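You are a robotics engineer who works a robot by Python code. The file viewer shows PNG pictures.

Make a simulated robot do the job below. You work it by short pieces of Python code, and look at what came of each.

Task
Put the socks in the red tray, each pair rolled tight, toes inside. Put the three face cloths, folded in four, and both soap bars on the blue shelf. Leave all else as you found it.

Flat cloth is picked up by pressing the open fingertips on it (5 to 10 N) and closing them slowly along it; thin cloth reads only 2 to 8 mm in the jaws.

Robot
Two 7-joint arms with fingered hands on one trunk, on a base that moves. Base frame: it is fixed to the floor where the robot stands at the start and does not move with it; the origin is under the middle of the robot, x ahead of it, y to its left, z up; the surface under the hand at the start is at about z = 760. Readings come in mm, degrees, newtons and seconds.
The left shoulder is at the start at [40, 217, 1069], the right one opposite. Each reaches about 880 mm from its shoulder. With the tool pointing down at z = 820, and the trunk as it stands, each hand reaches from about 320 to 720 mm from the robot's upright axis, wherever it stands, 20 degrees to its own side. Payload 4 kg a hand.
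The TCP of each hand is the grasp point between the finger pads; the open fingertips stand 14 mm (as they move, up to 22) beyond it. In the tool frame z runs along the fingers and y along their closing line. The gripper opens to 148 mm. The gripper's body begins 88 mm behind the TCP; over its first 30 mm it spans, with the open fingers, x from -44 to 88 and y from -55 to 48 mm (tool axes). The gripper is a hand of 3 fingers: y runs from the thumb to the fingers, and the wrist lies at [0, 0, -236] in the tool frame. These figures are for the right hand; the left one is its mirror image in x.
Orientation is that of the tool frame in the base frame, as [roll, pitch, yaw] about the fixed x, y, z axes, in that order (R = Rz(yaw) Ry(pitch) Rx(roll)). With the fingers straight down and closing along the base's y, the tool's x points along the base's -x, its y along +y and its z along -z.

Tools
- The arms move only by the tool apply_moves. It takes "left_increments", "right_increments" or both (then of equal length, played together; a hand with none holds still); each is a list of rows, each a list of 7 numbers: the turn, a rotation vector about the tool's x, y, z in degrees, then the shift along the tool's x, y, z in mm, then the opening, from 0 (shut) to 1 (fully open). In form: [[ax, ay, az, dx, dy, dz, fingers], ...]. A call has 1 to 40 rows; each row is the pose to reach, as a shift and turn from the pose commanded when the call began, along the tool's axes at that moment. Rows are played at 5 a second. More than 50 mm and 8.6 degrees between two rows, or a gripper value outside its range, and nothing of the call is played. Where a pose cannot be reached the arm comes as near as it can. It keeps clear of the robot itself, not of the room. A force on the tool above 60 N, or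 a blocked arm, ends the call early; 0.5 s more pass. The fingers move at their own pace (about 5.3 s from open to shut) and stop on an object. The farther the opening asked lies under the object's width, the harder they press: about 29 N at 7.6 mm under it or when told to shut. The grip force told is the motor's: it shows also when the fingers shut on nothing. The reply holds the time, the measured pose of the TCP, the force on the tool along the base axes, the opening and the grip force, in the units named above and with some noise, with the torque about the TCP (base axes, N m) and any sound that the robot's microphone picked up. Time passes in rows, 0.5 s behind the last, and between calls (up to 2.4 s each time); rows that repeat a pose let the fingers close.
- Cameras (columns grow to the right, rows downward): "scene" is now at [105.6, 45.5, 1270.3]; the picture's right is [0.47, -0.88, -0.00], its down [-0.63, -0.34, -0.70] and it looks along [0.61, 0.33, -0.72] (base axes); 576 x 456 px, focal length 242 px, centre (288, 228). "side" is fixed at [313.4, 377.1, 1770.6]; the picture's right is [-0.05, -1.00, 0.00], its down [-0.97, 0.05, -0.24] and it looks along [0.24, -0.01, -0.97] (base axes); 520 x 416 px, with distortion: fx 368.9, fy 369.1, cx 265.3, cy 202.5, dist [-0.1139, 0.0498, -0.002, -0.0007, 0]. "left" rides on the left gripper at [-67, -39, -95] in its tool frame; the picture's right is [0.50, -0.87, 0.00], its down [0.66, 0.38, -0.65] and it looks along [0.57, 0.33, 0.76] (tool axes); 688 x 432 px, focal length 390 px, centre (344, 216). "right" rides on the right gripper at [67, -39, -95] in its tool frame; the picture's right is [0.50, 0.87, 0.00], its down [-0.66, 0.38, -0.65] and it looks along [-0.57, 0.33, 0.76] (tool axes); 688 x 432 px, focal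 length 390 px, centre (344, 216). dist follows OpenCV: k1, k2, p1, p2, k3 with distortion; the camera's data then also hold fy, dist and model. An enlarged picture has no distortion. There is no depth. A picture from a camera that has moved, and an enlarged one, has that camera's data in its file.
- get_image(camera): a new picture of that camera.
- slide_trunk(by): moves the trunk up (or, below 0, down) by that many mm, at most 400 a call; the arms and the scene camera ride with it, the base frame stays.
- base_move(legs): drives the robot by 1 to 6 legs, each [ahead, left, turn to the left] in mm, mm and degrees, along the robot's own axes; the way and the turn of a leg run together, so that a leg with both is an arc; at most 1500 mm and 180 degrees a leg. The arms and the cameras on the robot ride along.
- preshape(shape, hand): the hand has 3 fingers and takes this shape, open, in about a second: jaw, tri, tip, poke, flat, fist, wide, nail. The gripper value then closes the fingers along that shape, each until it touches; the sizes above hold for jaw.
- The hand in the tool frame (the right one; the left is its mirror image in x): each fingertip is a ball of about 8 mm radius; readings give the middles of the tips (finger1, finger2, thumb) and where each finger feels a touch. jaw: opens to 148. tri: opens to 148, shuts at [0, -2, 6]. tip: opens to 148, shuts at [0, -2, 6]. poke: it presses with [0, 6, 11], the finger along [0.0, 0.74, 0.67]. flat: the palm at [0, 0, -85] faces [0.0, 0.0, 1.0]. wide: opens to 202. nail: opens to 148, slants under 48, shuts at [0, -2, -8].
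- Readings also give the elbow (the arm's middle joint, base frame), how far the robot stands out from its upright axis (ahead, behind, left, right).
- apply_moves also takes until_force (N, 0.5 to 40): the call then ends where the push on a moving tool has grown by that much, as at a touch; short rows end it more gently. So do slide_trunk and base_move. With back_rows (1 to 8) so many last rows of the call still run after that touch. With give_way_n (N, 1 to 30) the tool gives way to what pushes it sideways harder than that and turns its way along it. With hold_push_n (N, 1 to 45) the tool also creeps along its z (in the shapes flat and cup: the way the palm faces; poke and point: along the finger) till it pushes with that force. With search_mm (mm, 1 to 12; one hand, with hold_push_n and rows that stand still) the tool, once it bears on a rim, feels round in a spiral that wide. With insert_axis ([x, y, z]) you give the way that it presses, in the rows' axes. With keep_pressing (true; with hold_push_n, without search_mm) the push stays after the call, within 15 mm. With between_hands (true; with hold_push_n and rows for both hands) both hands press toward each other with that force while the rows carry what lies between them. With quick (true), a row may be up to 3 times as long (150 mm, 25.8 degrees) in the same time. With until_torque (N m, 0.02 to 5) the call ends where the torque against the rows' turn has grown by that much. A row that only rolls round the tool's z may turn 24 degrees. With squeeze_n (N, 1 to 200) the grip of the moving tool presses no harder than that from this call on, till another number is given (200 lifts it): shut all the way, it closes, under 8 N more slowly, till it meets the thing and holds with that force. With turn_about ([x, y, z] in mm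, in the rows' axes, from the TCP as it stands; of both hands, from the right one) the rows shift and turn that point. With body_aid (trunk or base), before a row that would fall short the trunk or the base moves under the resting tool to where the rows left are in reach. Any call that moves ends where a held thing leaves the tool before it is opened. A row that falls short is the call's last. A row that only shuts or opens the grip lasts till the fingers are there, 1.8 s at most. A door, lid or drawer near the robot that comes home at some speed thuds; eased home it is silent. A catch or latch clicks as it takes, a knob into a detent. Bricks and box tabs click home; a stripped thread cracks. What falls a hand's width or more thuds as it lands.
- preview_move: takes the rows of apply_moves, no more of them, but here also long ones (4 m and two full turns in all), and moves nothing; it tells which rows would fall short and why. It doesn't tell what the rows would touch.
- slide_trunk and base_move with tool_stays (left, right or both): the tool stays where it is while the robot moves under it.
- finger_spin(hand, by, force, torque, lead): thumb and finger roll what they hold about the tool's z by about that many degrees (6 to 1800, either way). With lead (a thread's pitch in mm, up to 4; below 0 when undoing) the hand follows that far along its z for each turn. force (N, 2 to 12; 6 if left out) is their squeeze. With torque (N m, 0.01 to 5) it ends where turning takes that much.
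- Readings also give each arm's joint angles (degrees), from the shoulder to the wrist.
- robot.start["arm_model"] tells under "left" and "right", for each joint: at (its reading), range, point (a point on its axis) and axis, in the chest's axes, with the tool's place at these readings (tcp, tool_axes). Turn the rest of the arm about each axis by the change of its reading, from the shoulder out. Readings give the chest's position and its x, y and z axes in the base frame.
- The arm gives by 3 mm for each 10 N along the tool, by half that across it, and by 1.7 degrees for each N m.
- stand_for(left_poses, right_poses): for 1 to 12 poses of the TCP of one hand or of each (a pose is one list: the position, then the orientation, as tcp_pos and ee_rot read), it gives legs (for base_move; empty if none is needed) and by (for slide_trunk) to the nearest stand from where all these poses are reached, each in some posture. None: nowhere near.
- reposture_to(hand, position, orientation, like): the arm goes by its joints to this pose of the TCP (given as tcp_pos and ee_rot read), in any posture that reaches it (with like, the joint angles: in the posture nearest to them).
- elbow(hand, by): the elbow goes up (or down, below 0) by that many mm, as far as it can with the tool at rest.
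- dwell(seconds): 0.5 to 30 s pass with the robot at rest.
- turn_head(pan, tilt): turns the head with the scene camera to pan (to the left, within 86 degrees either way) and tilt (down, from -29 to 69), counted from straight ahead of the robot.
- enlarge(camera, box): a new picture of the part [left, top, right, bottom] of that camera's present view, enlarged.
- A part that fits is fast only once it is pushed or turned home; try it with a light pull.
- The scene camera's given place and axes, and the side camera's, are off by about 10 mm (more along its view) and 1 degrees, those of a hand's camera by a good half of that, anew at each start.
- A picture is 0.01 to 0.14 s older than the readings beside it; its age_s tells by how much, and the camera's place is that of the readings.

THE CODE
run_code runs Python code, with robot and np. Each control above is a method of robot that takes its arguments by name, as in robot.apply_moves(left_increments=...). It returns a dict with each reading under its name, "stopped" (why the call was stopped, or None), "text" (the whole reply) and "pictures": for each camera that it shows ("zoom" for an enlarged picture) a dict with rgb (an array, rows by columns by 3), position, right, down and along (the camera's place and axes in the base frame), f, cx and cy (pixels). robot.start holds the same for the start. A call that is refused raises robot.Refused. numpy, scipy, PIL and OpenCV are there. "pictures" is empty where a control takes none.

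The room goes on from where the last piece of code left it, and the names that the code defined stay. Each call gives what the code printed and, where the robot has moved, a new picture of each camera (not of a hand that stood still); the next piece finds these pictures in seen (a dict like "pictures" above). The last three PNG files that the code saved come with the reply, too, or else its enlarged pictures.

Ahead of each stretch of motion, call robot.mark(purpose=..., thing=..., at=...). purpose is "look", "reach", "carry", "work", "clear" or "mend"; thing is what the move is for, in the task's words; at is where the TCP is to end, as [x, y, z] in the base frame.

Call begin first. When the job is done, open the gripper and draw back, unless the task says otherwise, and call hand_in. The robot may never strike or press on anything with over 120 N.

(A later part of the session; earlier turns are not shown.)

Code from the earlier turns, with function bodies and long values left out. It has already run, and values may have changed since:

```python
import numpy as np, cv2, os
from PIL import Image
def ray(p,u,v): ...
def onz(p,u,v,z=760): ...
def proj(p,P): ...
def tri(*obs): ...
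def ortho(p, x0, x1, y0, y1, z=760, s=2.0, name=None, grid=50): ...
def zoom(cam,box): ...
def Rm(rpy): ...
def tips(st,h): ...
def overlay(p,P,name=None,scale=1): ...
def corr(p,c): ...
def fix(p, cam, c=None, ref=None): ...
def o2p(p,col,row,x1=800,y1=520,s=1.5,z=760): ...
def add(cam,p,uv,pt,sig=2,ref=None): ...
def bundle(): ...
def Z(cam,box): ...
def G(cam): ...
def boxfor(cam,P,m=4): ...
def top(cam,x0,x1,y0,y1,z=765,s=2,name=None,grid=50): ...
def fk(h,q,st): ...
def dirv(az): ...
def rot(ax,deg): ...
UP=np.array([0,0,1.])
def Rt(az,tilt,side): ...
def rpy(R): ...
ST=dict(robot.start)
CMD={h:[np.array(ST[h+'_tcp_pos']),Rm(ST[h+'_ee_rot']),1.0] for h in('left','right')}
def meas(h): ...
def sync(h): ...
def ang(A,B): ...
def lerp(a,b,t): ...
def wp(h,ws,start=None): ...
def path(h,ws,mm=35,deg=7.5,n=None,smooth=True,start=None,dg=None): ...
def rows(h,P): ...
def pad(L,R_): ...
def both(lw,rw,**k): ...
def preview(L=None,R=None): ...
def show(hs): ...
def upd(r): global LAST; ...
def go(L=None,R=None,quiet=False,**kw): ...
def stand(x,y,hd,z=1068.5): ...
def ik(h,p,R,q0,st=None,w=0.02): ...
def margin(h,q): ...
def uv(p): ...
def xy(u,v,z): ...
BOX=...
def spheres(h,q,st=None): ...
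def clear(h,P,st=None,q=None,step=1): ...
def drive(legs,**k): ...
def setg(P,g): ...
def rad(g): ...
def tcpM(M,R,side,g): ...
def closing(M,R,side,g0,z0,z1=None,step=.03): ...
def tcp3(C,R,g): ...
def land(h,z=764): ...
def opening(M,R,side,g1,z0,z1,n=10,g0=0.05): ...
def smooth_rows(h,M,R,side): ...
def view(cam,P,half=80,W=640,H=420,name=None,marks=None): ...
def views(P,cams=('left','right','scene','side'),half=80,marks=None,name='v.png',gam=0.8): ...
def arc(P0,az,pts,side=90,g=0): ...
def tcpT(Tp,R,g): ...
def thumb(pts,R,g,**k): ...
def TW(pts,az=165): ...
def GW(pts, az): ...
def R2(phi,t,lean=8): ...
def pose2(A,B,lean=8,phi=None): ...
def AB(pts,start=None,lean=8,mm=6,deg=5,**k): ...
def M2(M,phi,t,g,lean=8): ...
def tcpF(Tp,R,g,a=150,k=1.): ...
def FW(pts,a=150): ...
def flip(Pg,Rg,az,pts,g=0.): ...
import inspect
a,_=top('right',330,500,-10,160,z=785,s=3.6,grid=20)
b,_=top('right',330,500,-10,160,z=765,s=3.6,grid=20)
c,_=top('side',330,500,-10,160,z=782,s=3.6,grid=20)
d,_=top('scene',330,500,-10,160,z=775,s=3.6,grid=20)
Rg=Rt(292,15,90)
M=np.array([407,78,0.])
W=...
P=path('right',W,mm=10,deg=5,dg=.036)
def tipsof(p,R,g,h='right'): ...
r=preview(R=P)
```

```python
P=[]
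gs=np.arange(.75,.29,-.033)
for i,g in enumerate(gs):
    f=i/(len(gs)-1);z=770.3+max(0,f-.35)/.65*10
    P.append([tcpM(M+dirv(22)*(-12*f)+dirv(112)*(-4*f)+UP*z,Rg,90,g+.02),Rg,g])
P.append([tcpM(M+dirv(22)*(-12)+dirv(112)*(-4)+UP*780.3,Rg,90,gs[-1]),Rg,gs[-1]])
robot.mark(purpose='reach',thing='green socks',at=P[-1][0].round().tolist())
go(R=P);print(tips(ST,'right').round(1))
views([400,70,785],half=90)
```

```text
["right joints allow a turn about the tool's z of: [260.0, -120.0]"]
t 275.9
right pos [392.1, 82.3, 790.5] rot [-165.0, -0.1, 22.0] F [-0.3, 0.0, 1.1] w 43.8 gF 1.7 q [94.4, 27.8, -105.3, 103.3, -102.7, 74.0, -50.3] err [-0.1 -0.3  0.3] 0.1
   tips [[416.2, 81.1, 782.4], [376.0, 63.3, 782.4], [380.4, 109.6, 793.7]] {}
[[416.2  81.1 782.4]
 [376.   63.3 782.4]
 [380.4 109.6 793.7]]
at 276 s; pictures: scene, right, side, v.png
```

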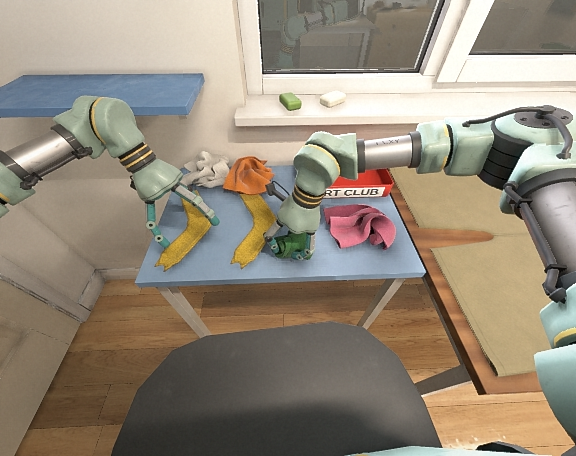

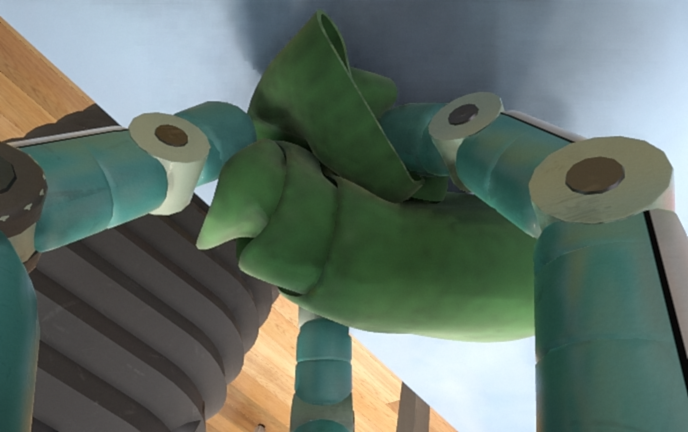

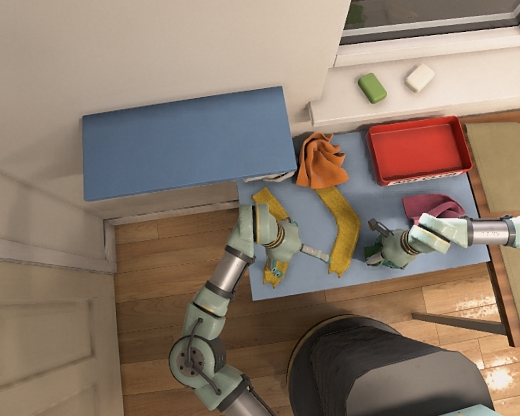

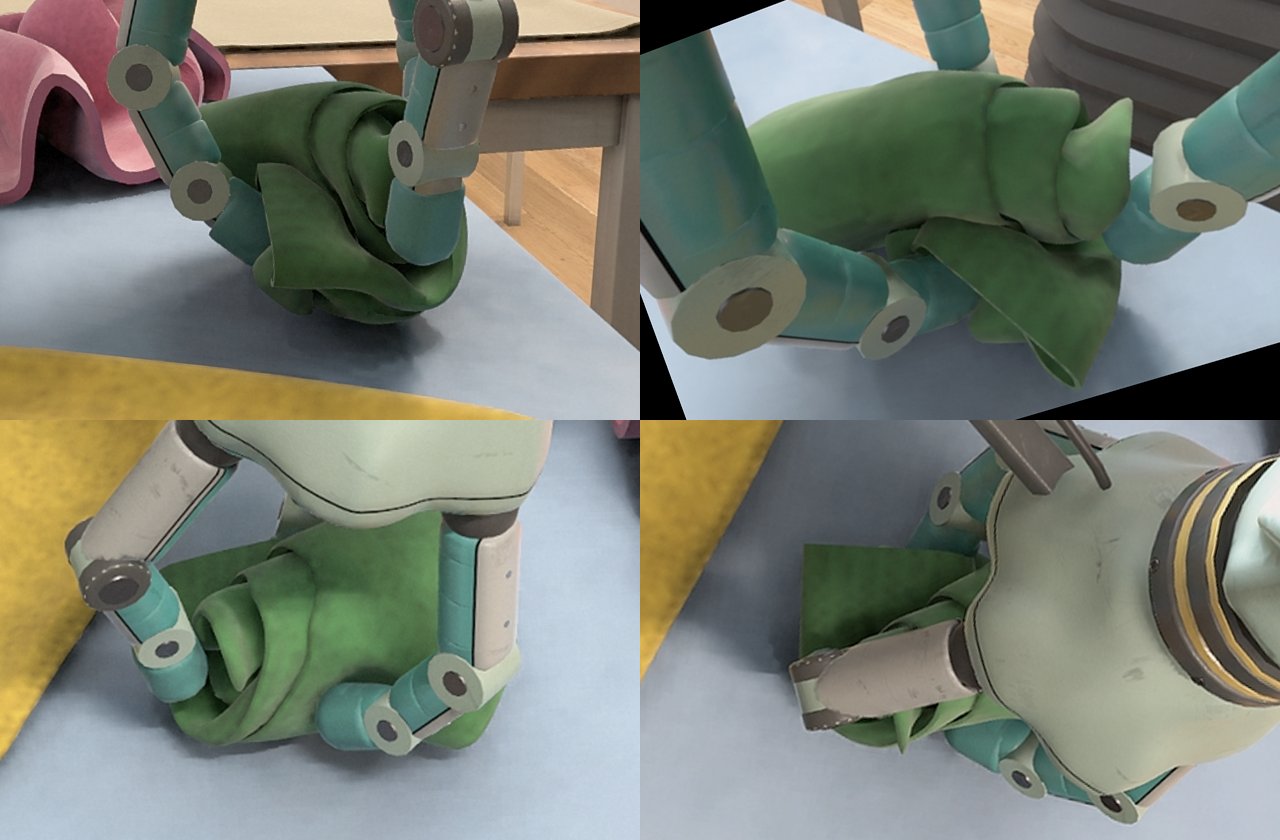

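```python
print(BOX)
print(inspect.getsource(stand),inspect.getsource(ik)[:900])
im,p=top('side',570,820,-250,110,z=764,s=3,grid=20)
im2,p=top('side',570,820,-250,110,z=805,s=3,grid=20)
Image.fromarray(np.vstack([im,im2])).save('t.png')
p0,R0,_=CMD['right'];Cl=R0.T@(np.array([398,68,795.])-p0);print(Cl)
F=dirv(-84)
for tl in (30,40,50):
  Rp=rot(np.cross(UP,F),tl)@Rt(186,15,90)
  pp=np.array([668,20,797.])-Rp@Cl
  P=path('right',[(p0+[10,-5,80],R0,.25),(pp+[-20,-15,80],Rp,.25),(pp,Rp,.25)])
  for b in [None,(-20,50,6),(-6,120,6),(-6,170,6)]:
    print(tl,b,end=' ');clear('right',P[-3:],st=None if b is None else stand(*b,1068))
```

```text
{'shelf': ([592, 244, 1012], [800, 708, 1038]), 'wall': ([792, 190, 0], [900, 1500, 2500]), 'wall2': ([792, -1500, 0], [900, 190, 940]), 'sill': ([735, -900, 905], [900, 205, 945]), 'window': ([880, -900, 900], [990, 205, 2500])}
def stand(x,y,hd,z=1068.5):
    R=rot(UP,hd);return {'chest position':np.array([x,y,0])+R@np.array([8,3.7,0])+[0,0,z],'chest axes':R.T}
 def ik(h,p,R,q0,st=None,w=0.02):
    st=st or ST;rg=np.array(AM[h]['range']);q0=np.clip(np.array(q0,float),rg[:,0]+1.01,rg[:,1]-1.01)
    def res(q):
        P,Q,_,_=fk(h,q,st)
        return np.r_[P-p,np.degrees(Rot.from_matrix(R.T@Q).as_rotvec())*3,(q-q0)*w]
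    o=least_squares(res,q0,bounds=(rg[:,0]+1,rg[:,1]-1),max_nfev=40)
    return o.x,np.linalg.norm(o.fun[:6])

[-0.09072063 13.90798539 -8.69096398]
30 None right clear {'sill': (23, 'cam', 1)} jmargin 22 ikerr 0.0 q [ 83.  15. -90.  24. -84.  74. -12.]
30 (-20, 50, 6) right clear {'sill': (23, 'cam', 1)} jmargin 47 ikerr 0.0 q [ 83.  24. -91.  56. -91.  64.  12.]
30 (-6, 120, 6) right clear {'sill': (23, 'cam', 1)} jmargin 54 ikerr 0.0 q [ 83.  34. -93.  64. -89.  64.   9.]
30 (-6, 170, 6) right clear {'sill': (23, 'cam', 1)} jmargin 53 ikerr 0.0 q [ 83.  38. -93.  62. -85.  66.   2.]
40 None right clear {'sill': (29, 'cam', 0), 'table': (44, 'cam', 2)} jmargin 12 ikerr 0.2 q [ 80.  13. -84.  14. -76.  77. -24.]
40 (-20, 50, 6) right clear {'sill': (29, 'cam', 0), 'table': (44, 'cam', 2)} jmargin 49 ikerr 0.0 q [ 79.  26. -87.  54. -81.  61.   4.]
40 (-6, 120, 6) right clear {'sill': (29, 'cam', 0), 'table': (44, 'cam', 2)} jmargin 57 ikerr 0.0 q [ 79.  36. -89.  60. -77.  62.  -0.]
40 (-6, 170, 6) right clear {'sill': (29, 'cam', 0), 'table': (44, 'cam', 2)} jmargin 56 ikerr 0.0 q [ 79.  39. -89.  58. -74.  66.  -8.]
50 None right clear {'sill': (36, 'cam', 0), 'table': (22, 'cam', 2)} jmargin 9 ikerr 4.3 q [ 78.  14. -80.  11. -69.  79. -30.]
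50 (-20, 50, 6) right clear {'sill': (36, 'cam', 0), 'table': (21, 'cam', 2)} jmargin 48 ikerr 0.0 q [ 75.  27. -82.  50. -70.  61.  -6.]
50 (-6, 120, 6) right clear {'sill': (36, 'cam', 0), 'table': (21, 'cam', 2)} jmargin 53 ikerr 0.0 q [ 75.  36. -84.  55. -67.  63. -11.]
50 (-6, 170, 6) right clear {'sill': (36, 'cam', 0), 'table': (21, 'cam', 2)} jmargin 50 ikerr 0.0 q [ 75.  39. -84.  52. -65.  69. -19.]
at 276 s; pictures: t.png
```

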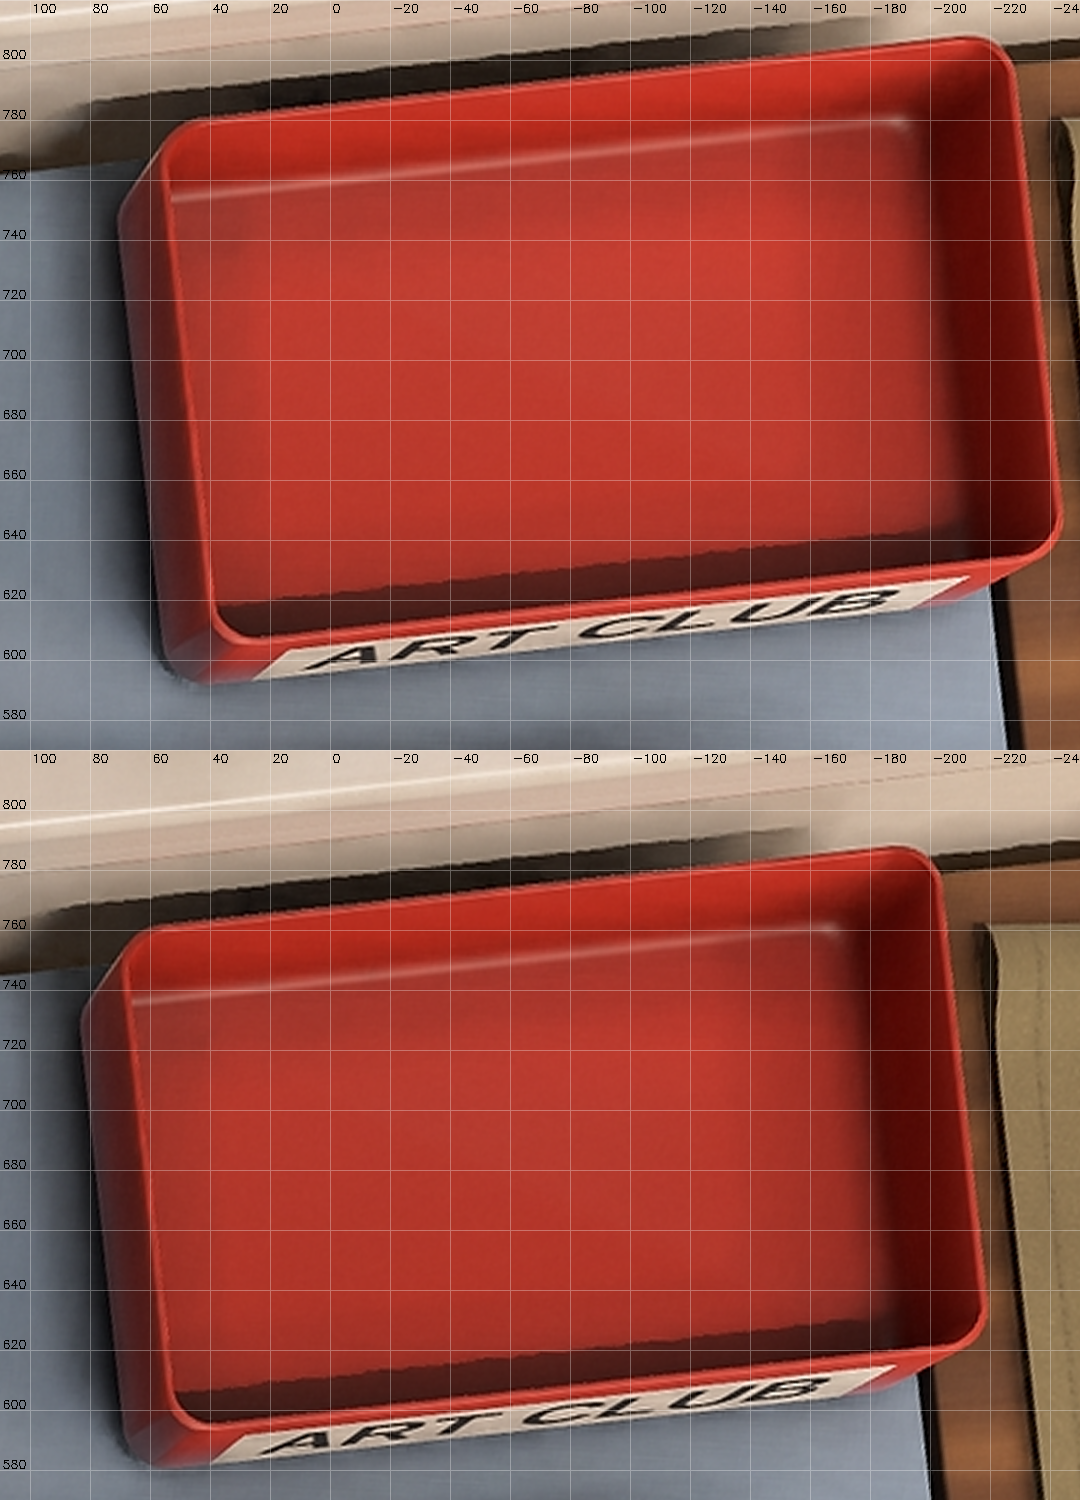

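```python
Rp=rot(np.cross(UP,F),42)@Rt(186,15,90)
Cp=np.array([662,19,797.]);pp=Cp-Rp@Cl
Rm1=rot(np.cross(UP,dirv(-30)),12)@Rt(240,15,90)
Rm2=rot(np.cross(UP,F),35)@Rt(190,15,90)
W=[(p0+[3,-2,30],R0,.25),(p0+[50,-15,85],rot(UP,-15)@R0,.25),(np.array([540,45,882.]),Rm1,.25),(pp+[-8,-8,75],Rm2,.25),(pp+[0,-2,30],Rp,.25)]
P=path('right',W,mm=26,deg=7)
P+=path('right',[(pp,Rp,.25)],mm=8,start=P[-1])
print(len(P),tipsof(*P[-1]).round())
r=preview(R=P);clear('right',P)
if 'every row' in r['text']:
    robot.mark(purpose='carry',thing='green socks',at=pp.round().tolist())
    go(R=P);print(tips(ST,'right').round(1))
views([662,15,790],half=100)
```

```text
23 [[667.  12. 771.]
 [664.  46. 802.]
 [704.  26. 794.]]
every row is in reach
right fingertips at the last pose, as now bent (base frame): [[667.0, 11.0, 773.0], [664.0, 45.0, 803.0], [707.0, 25.0, 796.0]]
right clear {'sill': (21, 'cam', 17), 'table': (39, 'cam', 22)} jmargin 23 ikerr 0.0 q [ 79.  18. -84.  25. -75.  73. -18.]
["right joints allow a turn about the tool's z of: [190.0, -150.0]"]
t 281.3
right pos [680.6, 22.7, 793.4] rot [-164.8, 42.0, -83.8] F [-0.4, 0.1, 1.2] w 32.8 gF 0.1 q [79.4, 19.6, -83.3, 27.0, -76.0, 72.4, -16.7] err [ 3.3 -1.1  0. ] 0.2
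   tips [[672.3, 13.3, 774.1], [669.7, 42.4, 800.2], [705.2, 24.8, 793.6]] {}
[[672.3  13.3 774.1]
 [669.7  42.4 800.2]
 [705.2  24.8 793.6]]
at 281 s; pictures: scene, right, side, v.png
```

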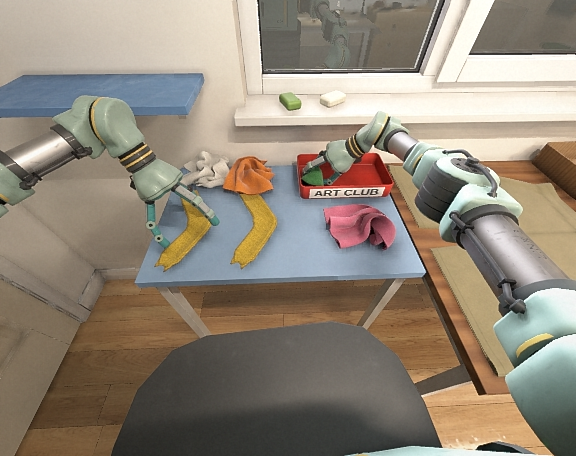

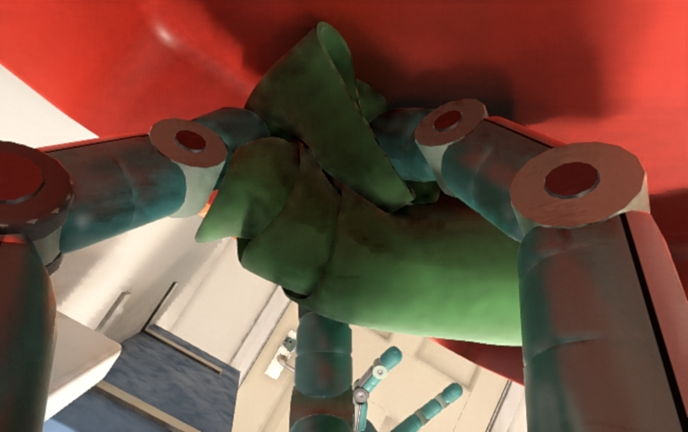

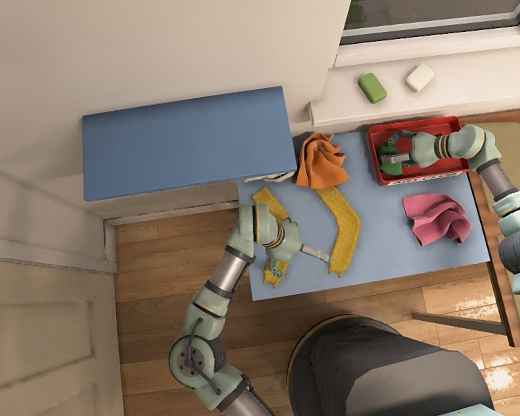

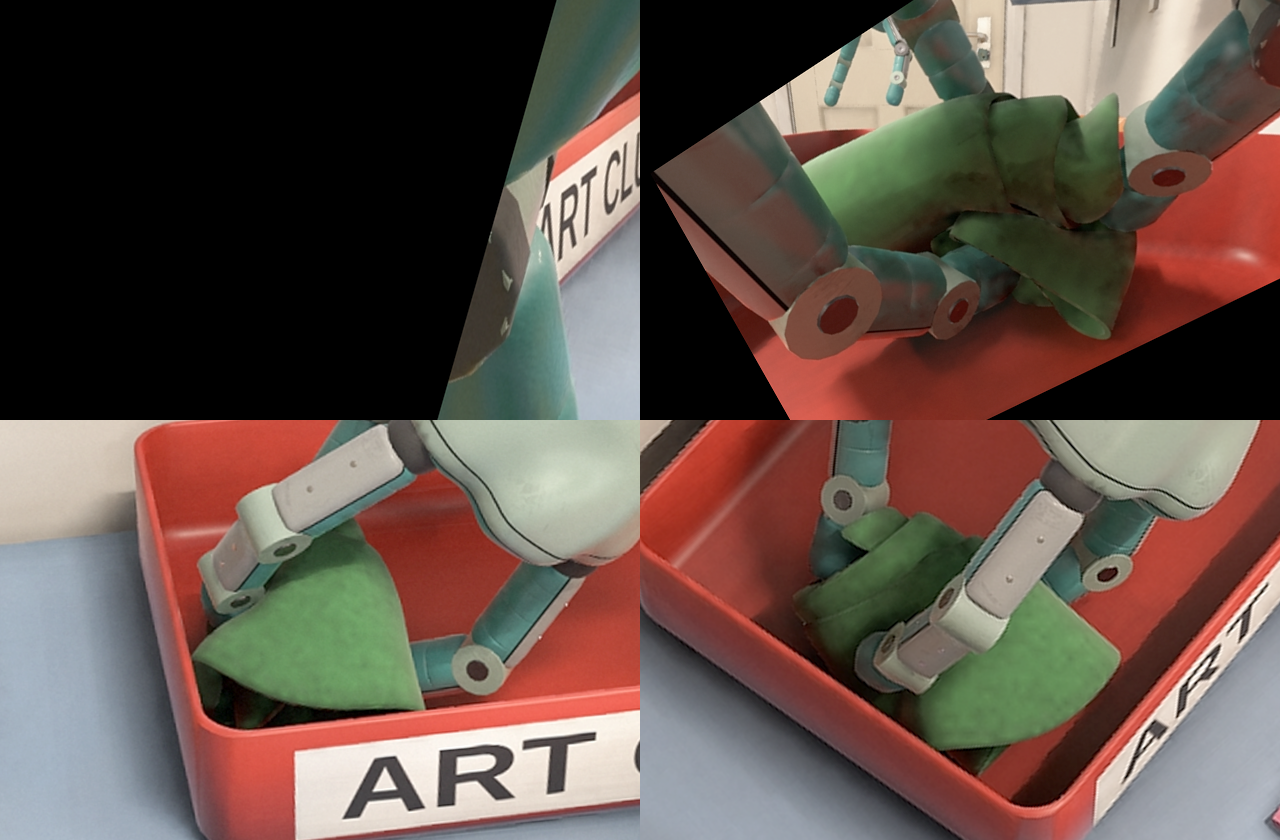

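```python
def Rtl(t): return rot(np.cross(UP,F),t)@Rt(186,15,90)
W=[(tcpF([668,44,808],Rtl(42),.33),Rtl(42),.33),(tcpF([668,41,821],Rtl(42),.43),Rtl(42),.43),(tcpF([668,36,829],Rtl(38),.55),Rtl(38),.55)]
P=path('right',W,mm=7,deg=5,dg=.036)
W2=[(tcpF([664,30,850],Rtl(32),.55),Rtl(32),.55),(tcpF([645,32,895],Rtl(20),.55),Rtl(20),.55)]
P+=path('right',W2,mm=14,deg=5,start=P[-1])
for w in P[::2]: print(round(w[2],2),tipsof(*w).round().tolist())
r=preview(R=P);clear('right',P)
if 'every row' in r['text']:
    robot.mark(purpose='clear',thing='green socks',at=P[-1][0].round().tolist())
    go(R=P);print(tips(ST,'right').round(1))
views([662,15,790],cams=('right','scene','side'),half=100)
```

```text
0.28 [[669.0, 8.0, 771.0], [665.0, 45.0, 804.0], [710.0, 23.0, 796.0]]
0.35 [[672.0, -0.0, 772.0], [668.0, 43.0, 811.0], [720.0, 18.0, 801.0]]
0.42 [[673.0, -9.0, 774.0], [668.0, 41.0, 819.0], [728.0, 12.0, 808.0]]
0.48 [[674.0, -19.0, 776.0], [668.0, 39.0, 825.0], [735.0, 6.0, 813.0]]
0.55 [[675.0, -30.0, 777.0], [668.0, 36.0, 829.0], [743.0, -1.0, 818.0]]
0.55 [[670.0, -40.0, 807.0], [663.0, 31.0, 851.0], [738.0, -7.0, 845.0]]
0.55 [[662.0, -44.0, 836.0], [654.0, 31.0, 873.0], [729.0, -7.0, 872.0]]
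0.55 [[653.0, -47.0, 866.0], [645.0, 32.0, 895.0], [720.0, -6.0, 898.0]]
right hand would fall short: row 4, 5, 6, 7, 8, 9 (row 4: the arm is stretched; short by 5.0 mm and 0.0 degrees; another posture of the arm reaches the last pose; with body_aid the robot looks for a place from which the rows are in reach)
right fingertips at the last pose, as now bent (base frame): [[664.0, -25.0, 878.0], [660.0, 11.0, 891.0], [697.0, -7.0, 893.0]]
right clear {'sill': (9, 'cam', 10), 'table': (40, 'cam', 0)} jmargin 9 ikerr 3.4 q [ 96.  22. -98.  42. -93.  81.   1.]
at 281 s; pictures: scene, side, v.png
```

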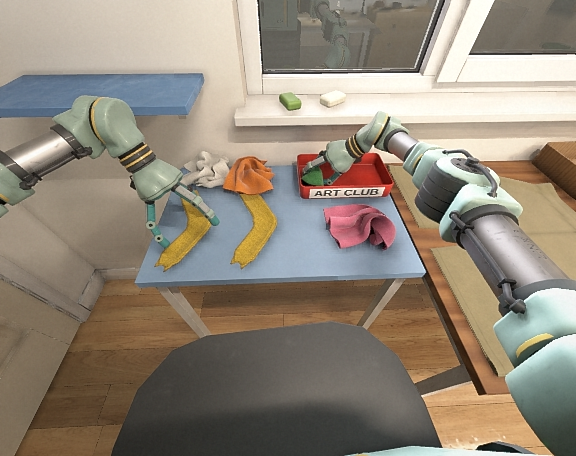

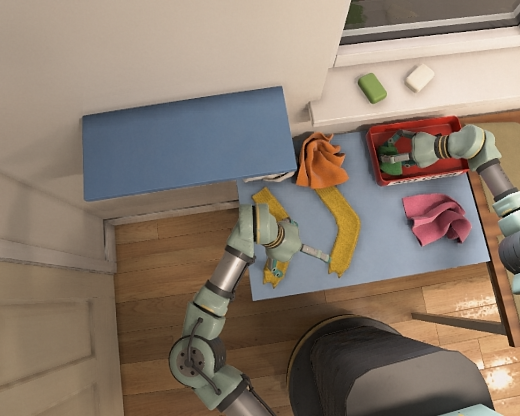

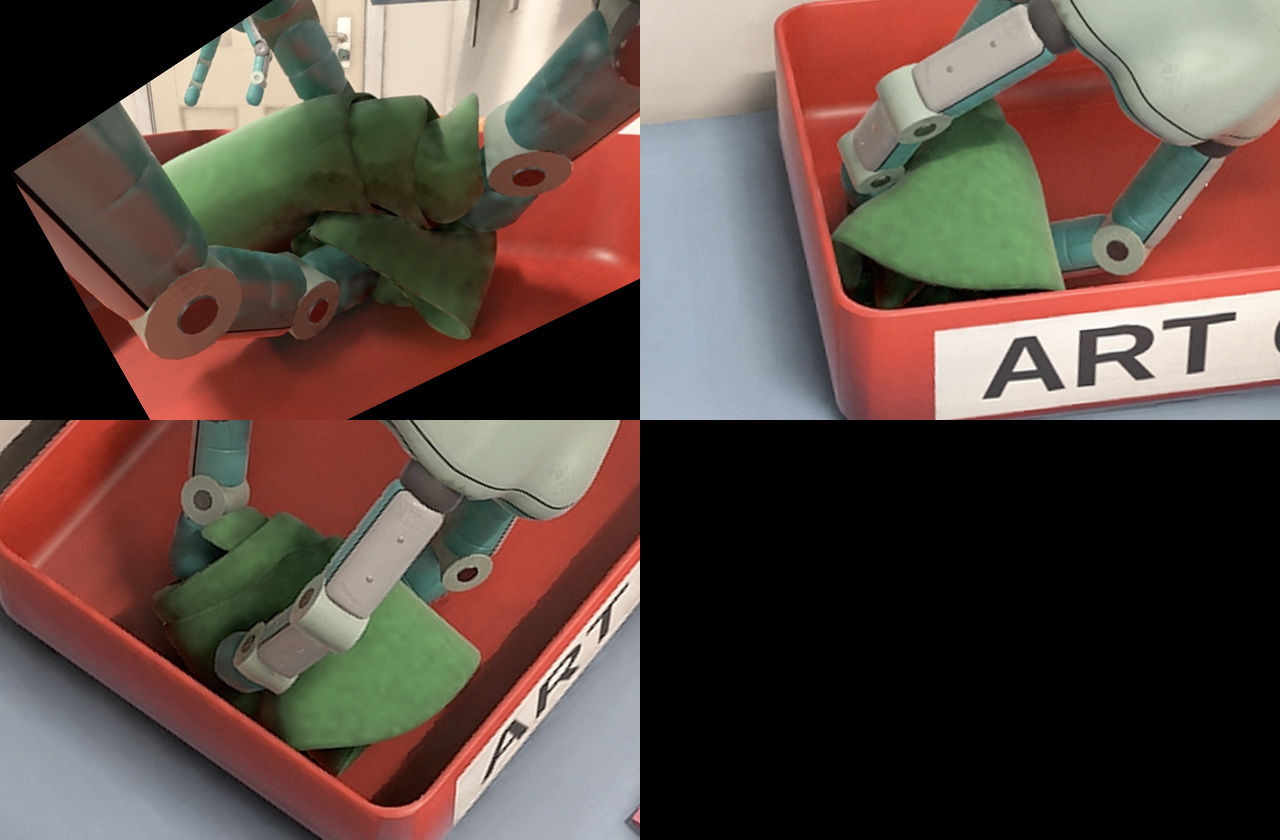

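```python
def Rtl(t,l=15): return rot(np.cross(UP,F),t)@Rt(186,l,90)
def wq(p,t,l,g): return (tcpF(p,Rtl(t,l),g),Rtl(t,l),g)
W=[wq([666,44,808],42,17,.33),wq([664,41,821],42,19,.43),wq([661,36,829],38,21,.55)]
P=path('right',W,mm=7,deg=5,dg=.036)
W2=[wq([655,30,850],32,23,.55),wq([632,32,895],20,25,.55)]
P+=path('right',W2,mm=14,deg=5,start=P[-1])
for w in P[::2]: print(round(w[2],2),tipsof(*w).round().tolist())
r=preview(R=P);clear('right',P)
if 'every row' in r['text']:
    robot.mark(purpose='clear',thing='green socks',at=P[-1][0].round().tolist())
    go(R=P);print(tips(ST,'right').round(1))
views([662,15,790],cams=('right','scene','side'),half=100)
```

```text
0.28 [[669.0, 8.0, 771.0], [665.0, 45.0, 804.0], [709.0, 23.0, 796.0]]
0.35 [[670.0, -0.0, 772.0], [665.0, 43.0, 811.0], [717.0, 17.0, 802.0]]
0.42 [[669.0, -9.0, 774.0], [664.0, 41.0, 819.0], [723.0, 10.0, 810.0]]
0.48 [[669.0, -19.0, 776.0], [663.0, 39.0, 825.0], [729.0, 2.0, 817.0]]
0.55 [[668.0, -30.0, 777.0], [661.0, 36.0, 829.0], [734.0, -6.0, 824.0]]
0.55 [[662.0, -39.0, 802.0], [655.0, 32.0, 848.0], [727.0, -12.0, 849.0]]
0.55 [[654.0, -43.0, 828.0], [646.0, 31.0, 867.0], [718.0, -13.0, 873.0]]
0.55 [[645.0, -46.0, 853.0], [637.0, 32.0, 886.0], [708.0, -12.0, 898.0]]
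every row is in reach
right fingertips at the last pose, as now bent (base frame): [[650.0, -26.0, 880.0], [646.0, 10.0, 893.0], [681.0, -10.0, 901.0]]
right clear {'sill': (34, 'cam', 10), 'table': (41, 'cam', 0)} jmargin 25 ikerr 0.0 q [  98.   32. -100.   68. -102.   65.   27.]
["right joints allow a turn about the tool's z of: [150.0, -200.0]"]
t 284.9
right pos [656.4, -11.4, 896.3] rot [-154.8, 20.2, -83.9] F [0.5, -0.5, 0.0] w 80.9 gF 0.0 q [99.2, 33.1, -102.0, 69.9, -99.8, 63.3, 27.8] err [ 0.3 -0.7  0.9] 0.3
   tips [[640.1, -47.5, 866.7], [632.1, 31.5, 896.6], [704.2, -12.6, 910.3]] {}
[[640.1 -47.5 866.7]
 [632.1  31.5 896.6]
 [704.2 -12.6 910.3]]
at 285 s; pictures: scene, right, side, v.png
```

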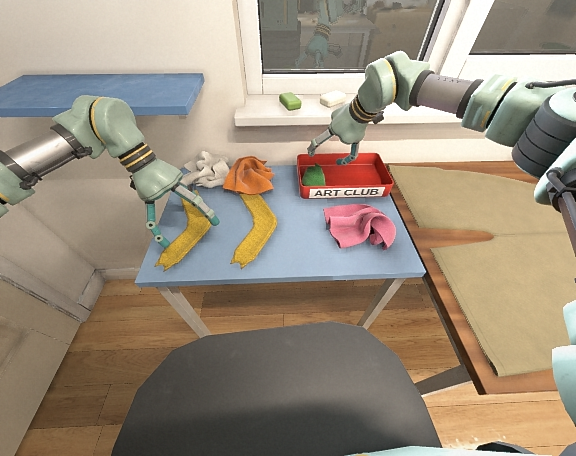

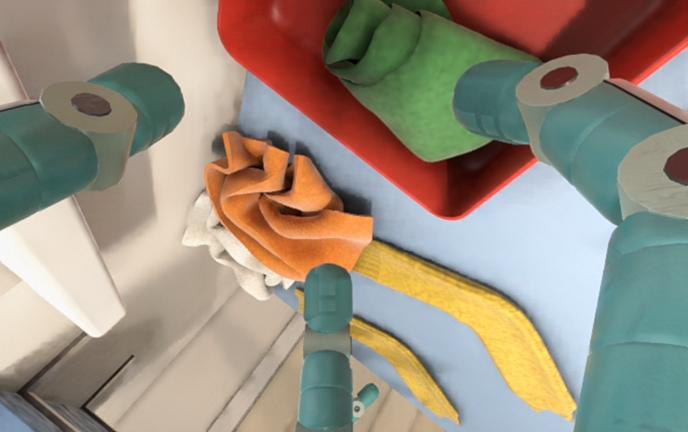

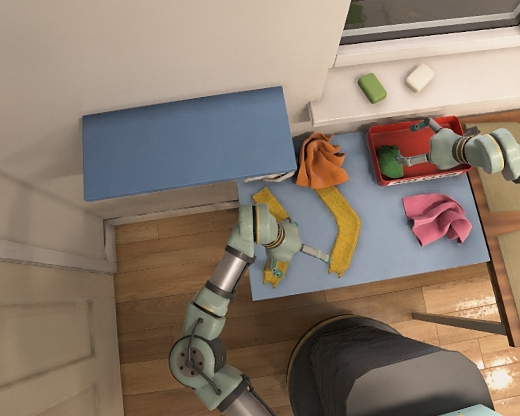

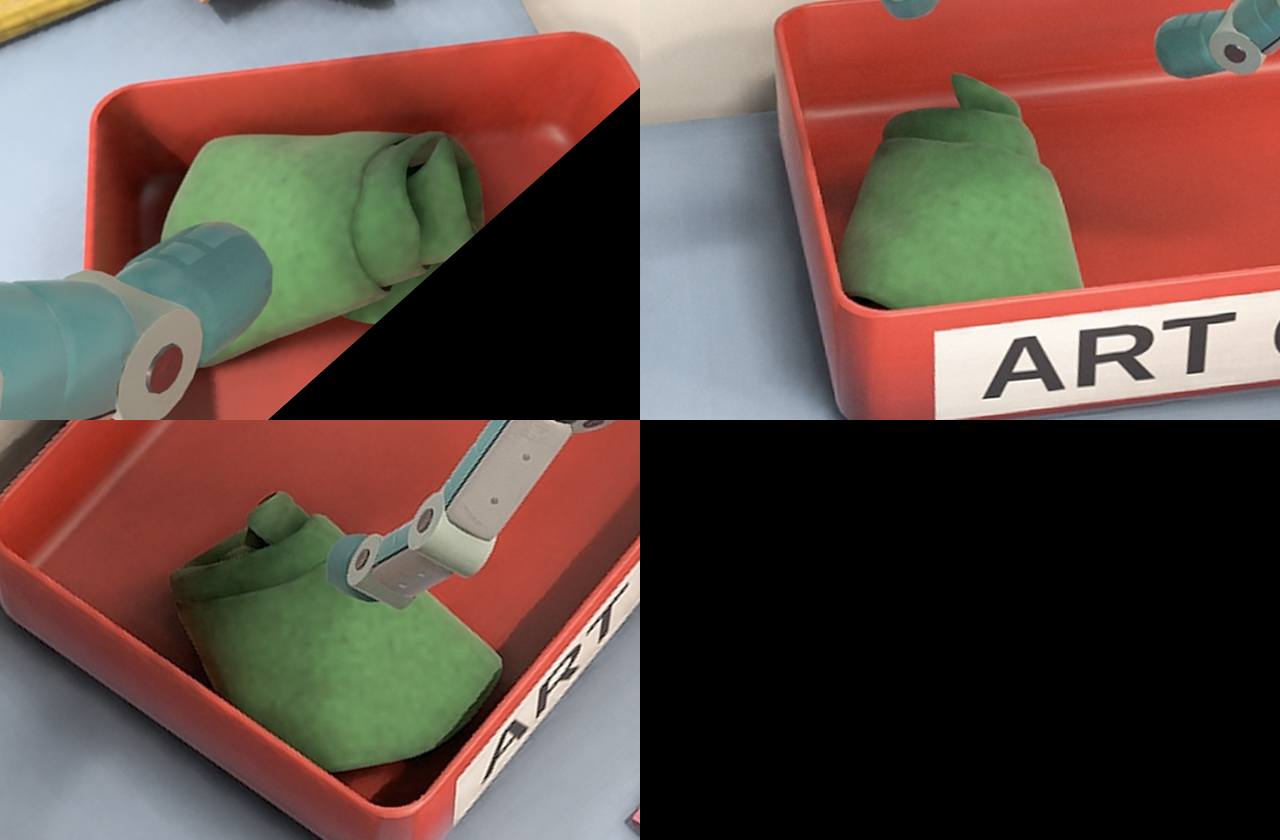

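```python
a,_=top('scene',300,640,90,450,z=764,s=1.8,grid=20)
b,_=top('side',300,640,90,450,z=764,s=1.8,grid=20)
Image.fromarray(np.hstack([a,b])).save('t.png')
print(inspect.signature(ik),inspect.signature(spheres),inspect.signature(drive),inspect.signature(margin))
def armgap(qL,qR,st=None):
    A=spheres('left',qL,st);B=spheres('right',qR,st)
    return min((round(np.linalg.norm(a[0]-b[0])-a[1]-b[1]),a[2],b[2]) for a in A for b in B)
def roomgap(h,q,st=None):
    best=(99,'','')
    for c,r_,n in spheres(h,q,st):
        cu=uv(c)
        for b,(lo,hi) in list(BOX.items())+[('table',([334,-288,730],[756,390,760]))]:
            d_=np.linalg.norm(np.maximum(np.maximum(np.array(lo)-cu,cu-np.array(hi)),0))-r_
            best=min(best,(round(d_),n,b))
    return best
st=stand(-95,205,10,1068)
qR0=np.array([100,20,-110,95,-100,70,0.]);qL0=np.array([90,30,-95,90,-100,90,0.])
res={}
for h,Ms,az,q0 in(('right',[[535,355,771],[562,177,775]],211,qR0),('left',[[390,355,771],[417,177,775]],159,qL0)):
  for side in(90,210,-30):
    for t in (20,30):
        R=Rt(az,t,side);out=[];q=q0.copy()
        bestq=None
        for q7 in(-120,0,120):
            q=q0.copy();q[6]=q7;q,e=ik(h,tcpM(Ms[0],R,side,.3),R,q,st)
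            if e<2 and (bestq is None or margin(h,q)>margin(h,bestq)):bestq=q
        if bestq is None: print(h,side,t,'none');continue
        q2,e2=ik(h,tcpM(Ms[1],R,side,.3),R,bestq,st);res[h,side,t]=(bestq,q2)
        print(h,side,t,bestq.round(),round(margin(h,bestq)),roomgap(h,bestq,st),'|',q2.round(),round(margin(h,q2)),round(e2,1))
for kL in res:
    if kL[0]=='left':
        print(kL,[(kR[1:],armgap(res[kL][0],res[kR][0],st)[0],armgap(res[kL][1],res[kR][1],st)[0]) for kR in res if kR[0]=='right'])
```

```text
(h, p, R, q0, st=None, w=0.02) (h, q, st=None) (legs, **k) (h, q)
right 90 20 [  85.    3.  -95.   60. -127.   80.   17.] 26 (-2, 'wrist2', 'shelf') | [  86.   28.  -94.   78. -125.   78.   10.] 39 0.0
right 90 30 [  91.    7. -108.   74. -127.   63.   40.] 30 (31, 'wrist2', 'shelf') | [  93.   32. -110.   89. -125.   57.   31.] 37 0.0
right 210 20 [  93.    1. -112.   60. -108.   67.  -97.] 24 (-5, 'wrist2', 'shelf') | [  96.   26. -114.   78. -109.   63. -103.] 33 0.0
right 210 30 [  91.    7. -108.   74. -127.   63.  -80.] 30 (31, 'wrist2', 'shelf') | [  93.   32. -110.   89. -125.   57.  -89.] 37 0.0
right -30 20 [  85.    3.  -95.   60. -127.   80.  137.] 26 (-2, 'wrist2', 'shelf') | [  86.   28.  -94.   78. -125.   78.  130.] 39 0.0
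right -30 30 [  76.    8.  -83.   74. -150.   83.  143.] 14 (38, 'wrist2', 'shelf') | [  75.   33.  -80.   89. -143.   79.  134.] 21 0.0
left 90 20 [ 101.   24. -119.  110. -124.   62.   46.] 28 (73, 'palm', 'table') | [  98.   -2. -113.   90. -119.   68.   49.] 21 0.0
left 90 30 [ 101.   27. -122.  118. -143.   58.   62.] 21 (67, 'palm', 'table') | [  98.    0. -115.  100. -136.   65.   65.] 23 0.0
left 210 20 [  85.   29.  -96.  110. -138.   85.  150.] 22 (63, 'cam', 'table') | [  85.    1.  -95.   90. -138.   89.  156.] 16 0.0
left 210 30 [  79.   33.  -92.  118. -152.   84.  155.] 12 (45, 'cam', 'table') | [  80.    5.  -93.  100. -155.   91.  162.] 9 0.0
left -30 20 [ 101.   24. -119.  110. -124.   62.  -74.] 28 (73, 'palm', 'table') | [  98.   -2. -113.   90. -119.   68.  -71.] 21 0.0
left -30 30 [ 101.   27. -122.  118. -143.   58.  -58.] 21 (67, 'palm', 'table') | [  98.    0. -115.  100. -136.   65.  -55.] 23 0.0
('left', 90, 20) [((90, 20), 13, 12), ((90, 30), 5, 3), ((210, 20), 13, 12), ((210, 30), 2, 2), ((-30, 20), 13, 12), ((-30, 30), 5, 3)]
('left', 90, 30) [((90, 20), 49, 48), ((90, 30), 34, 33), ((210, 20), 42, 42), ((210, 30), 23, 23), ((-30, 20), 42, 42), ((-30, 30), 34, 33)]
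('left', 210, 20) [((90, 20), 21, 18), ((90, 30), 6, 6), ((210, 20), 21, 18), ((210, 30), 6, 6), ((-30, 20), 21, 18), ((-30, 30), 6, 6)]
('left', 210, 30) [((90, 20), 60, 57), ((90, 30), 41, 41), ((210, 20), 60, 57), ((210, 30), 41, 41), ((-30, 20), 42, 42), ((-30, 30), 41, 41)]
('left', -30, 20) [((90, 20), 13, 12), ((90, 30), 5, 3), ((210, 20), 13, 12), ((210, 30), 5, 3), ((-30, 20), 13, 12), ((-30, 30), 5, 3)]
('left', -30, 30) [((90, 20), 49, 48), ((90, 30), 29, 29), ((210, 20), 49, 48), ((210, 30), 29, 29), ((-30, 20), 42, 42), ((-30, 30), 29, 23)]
at 285 s; pictures: t.png
```

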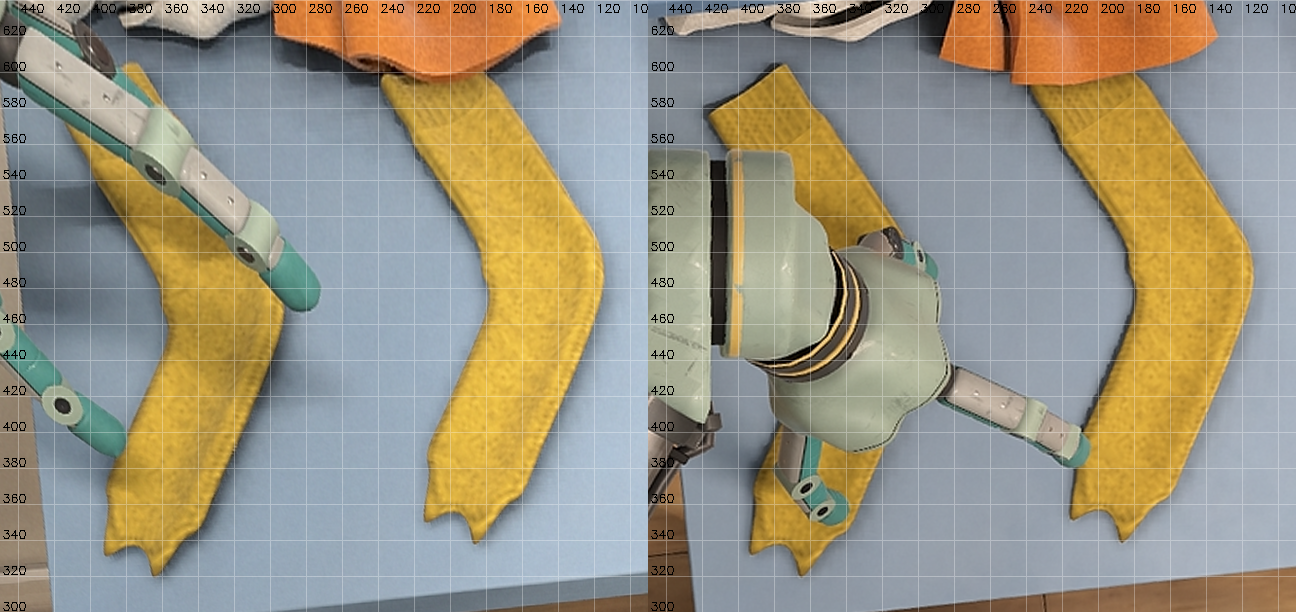

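```python
x,y,hd=ST['robot x, y, heading'];d=np.array([-95-x,205-y,0]);leg=[float(d@dirv(hd)),float(d@dirv(hd+90)),float(10-hd)]
print(leg)
st=stand(-95,205,10,1068)
print(roomgap('left',ST['left_joint angles'],st),roomgap('right',ST['right_joint angles'],st))
robot.mark(purpose='reach',thing='yellow socks',at=[533,364,790])
r=drive([leg]);print(ST['robot x, y, heading'],CMD)
a,_=top('scene',300,640,90,450,z=764,s=1.8,grid=20)
b,_=top('side',300,640,90,450,z=764,s=1.8,grid=20)
Image.fromarray(np.hstack([a,b])).save('t.png')
```

```text
[11.397915056241942, 154.82857466362822, -0.1999999999999993]
(36, 'wrist2', 'shelf') (71, 'cam', 'sill')
None [-92.7, 201.7, 9.8] [-87.8, 205.6, 1067.8]
[-92.7, 201.7, 9.8] {'left': [array([392.7, 454. , 849.8]), array([[ 0.19260211, -0.9663226 , -0.17066067],
       [-0.89082005, -0.09924801, -0.44338412],
       [ 0.41151436,  0.23742466, -0.87993492]]), np.float64(0.9)], 'right': [array([641. , 142.5, 895.8]), array([[ 0.0966546 , -0.91629368,  0.38866925],
       [-0.93530725,  0.04992693,  0.35029652],
       [-0.34037955, -0.39738293, -0.85219045]]), np.float64(0.55)]}
at 287 s; pictures: scene, right, left, side, t.png
```

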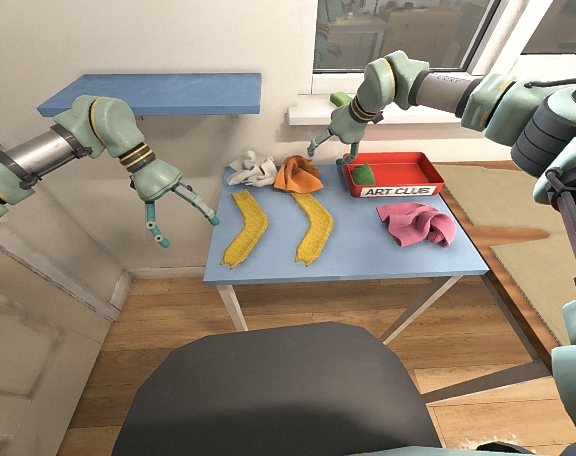

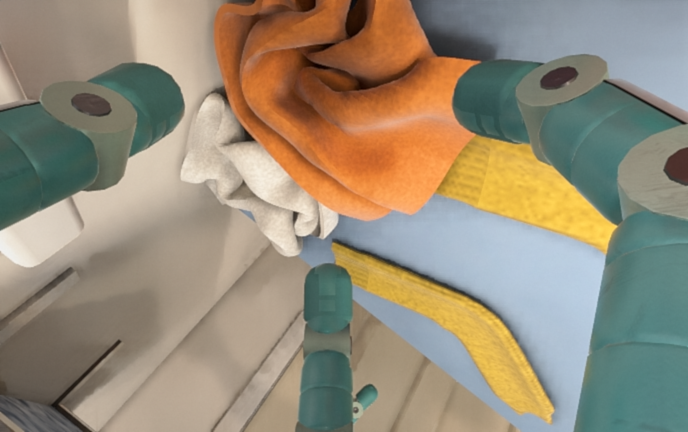

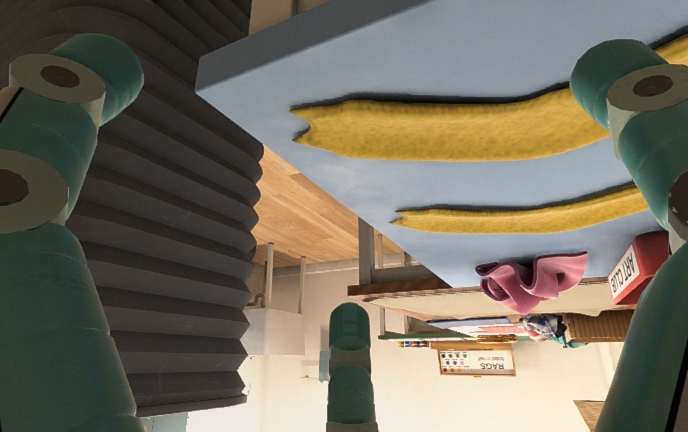

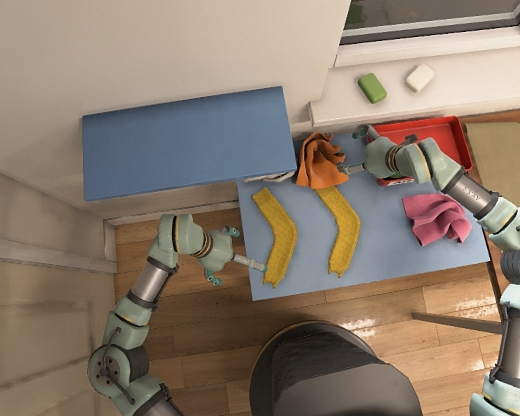

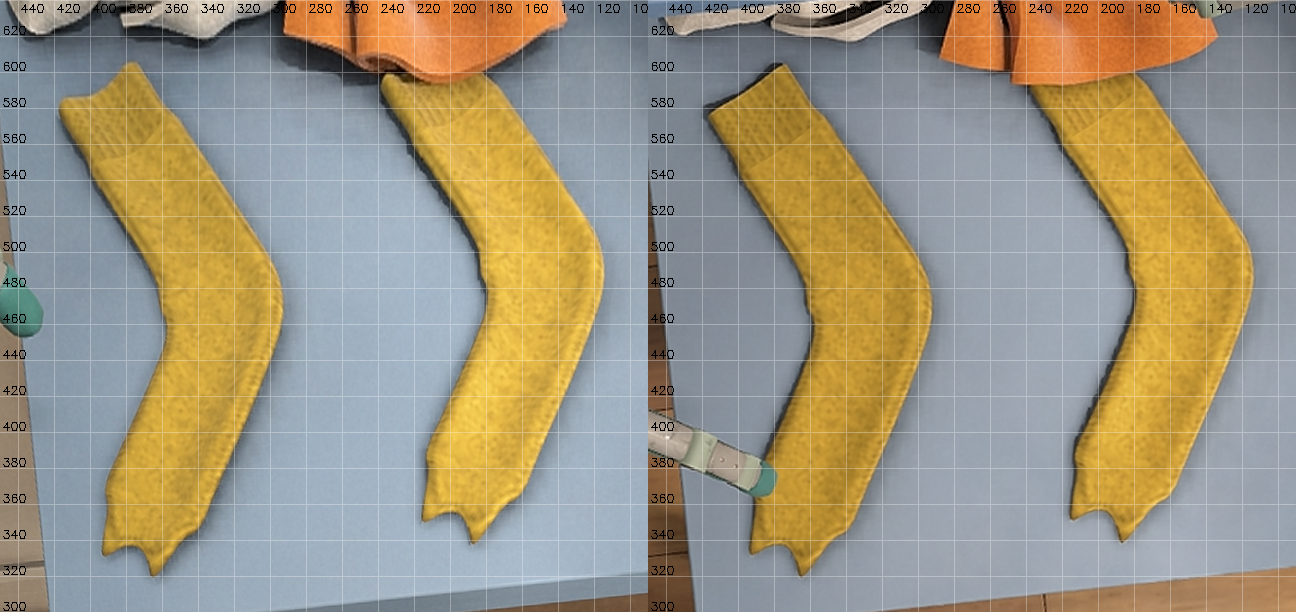

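```python
im=ortho(_,300,640,90,450,764,2,None,0);hsv=cv2.cvtColor(im,cv2.COLOR_RGB2HSV)
m=(hsv[...,0]>17)&(hsv[...,0]<32)&(hsv[...,1]>130)&(hsv[...,2]>90)
for X in(380,400,420,440,520,540,560):
    r_=m[int((640-X)*2)];ys=450-(np.where(r_)[0]+.5)/2
    a=ys[ys>270];b=ys[ys<270];print(X,a.min(),a.max(),(a.min()+a.max())/2,'|',b.min(),b.max(),(b.min()+b.max())/2)
RL=Rt(158,30,90);RR=Rt(213,29,90);ML=np.array([400,351.5,0]);MR=np.array([533,364,0.]);g0=.265
lw=[(tcpM(ML+[-12,25,830],RL,90,.5),lerp(CMD['left'],[0,RL,0],.8)[1],.45),(tcpM(ML+UP*786,RL,90,g0),RL,g0)]
rw=[(np.array([585,210,885.]),lerp(CMD['right'],[0,RR,0],.7)[1],.45),(tcpM(MR+[-3,-25,835],RR,90,.35),RR,.33),(tcpM(MR+UP*786,RR,90,g0),RR,g0)]
B=both(lw,rw,mm=25,deg=6,dg=.04)
print(len(B['L']));r=preview(**B);qL=clear('left',B['L']);qR=clear('right',B['R'])
qL=np.array(ST['left_joint angles']);qR=np.array(ST['right_joint angles']);gp=[]
for a,b in zip(B['L'],B['R']):
    qL,e=ik('left',a[0],a[1],qL);qR,e=ik('right',b[0],b[1],qR);gp.append(armgap(qL,qR)[0])
print(gp)
```

```text
380 324.25 379.25 351.75 | 153.75 211.75 182.75
400 315.75 377.75 346.75 | 145.25 207.75 176.5
420 307.75 369.25 338.5 | 136.75 198.75 167.75
440 300.25 361.25 330.75 | 128.75 189.75 159.25
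520 315.75 384.25 350.0 | 126.75 192.75 159.75
540 328.25 396.75 362.5 | 139.75 205.75 172.75
560 341.75 406.25 374.0 | 152.25 219.25 185.75
16
every row is in reach
left fingertips at the last pose, as now bent (base frame): [[406.0, 419.0, 775.0], [357.0, 299.0, 774.0], [471.0, 322.0, 831.0]]
right fingertips at the last pose, as now bent (base frame): [[548.0, 324.0, 781.0], [502.0, 394.0, 781.0], [579.0, 394.0, 817.0]]
left clear {'shelf': (39, 'wrist2', 0)} jmargin 14 ikerr 0.0 q [  78.   33.  -88.  117. -150.   86.   30.]
right clear {'shelf': (27, 'wrist2', 15)} jmargin 27 ikerr 0.0 q [  94.    4. -111.   72. -119.   61.   37.]
[313, 289, 264, 238, 212, 187, 163, 140, 119, 98, 80, 64, 50, 41, 36, 32]
at 287 s; pictures: scene, side
```

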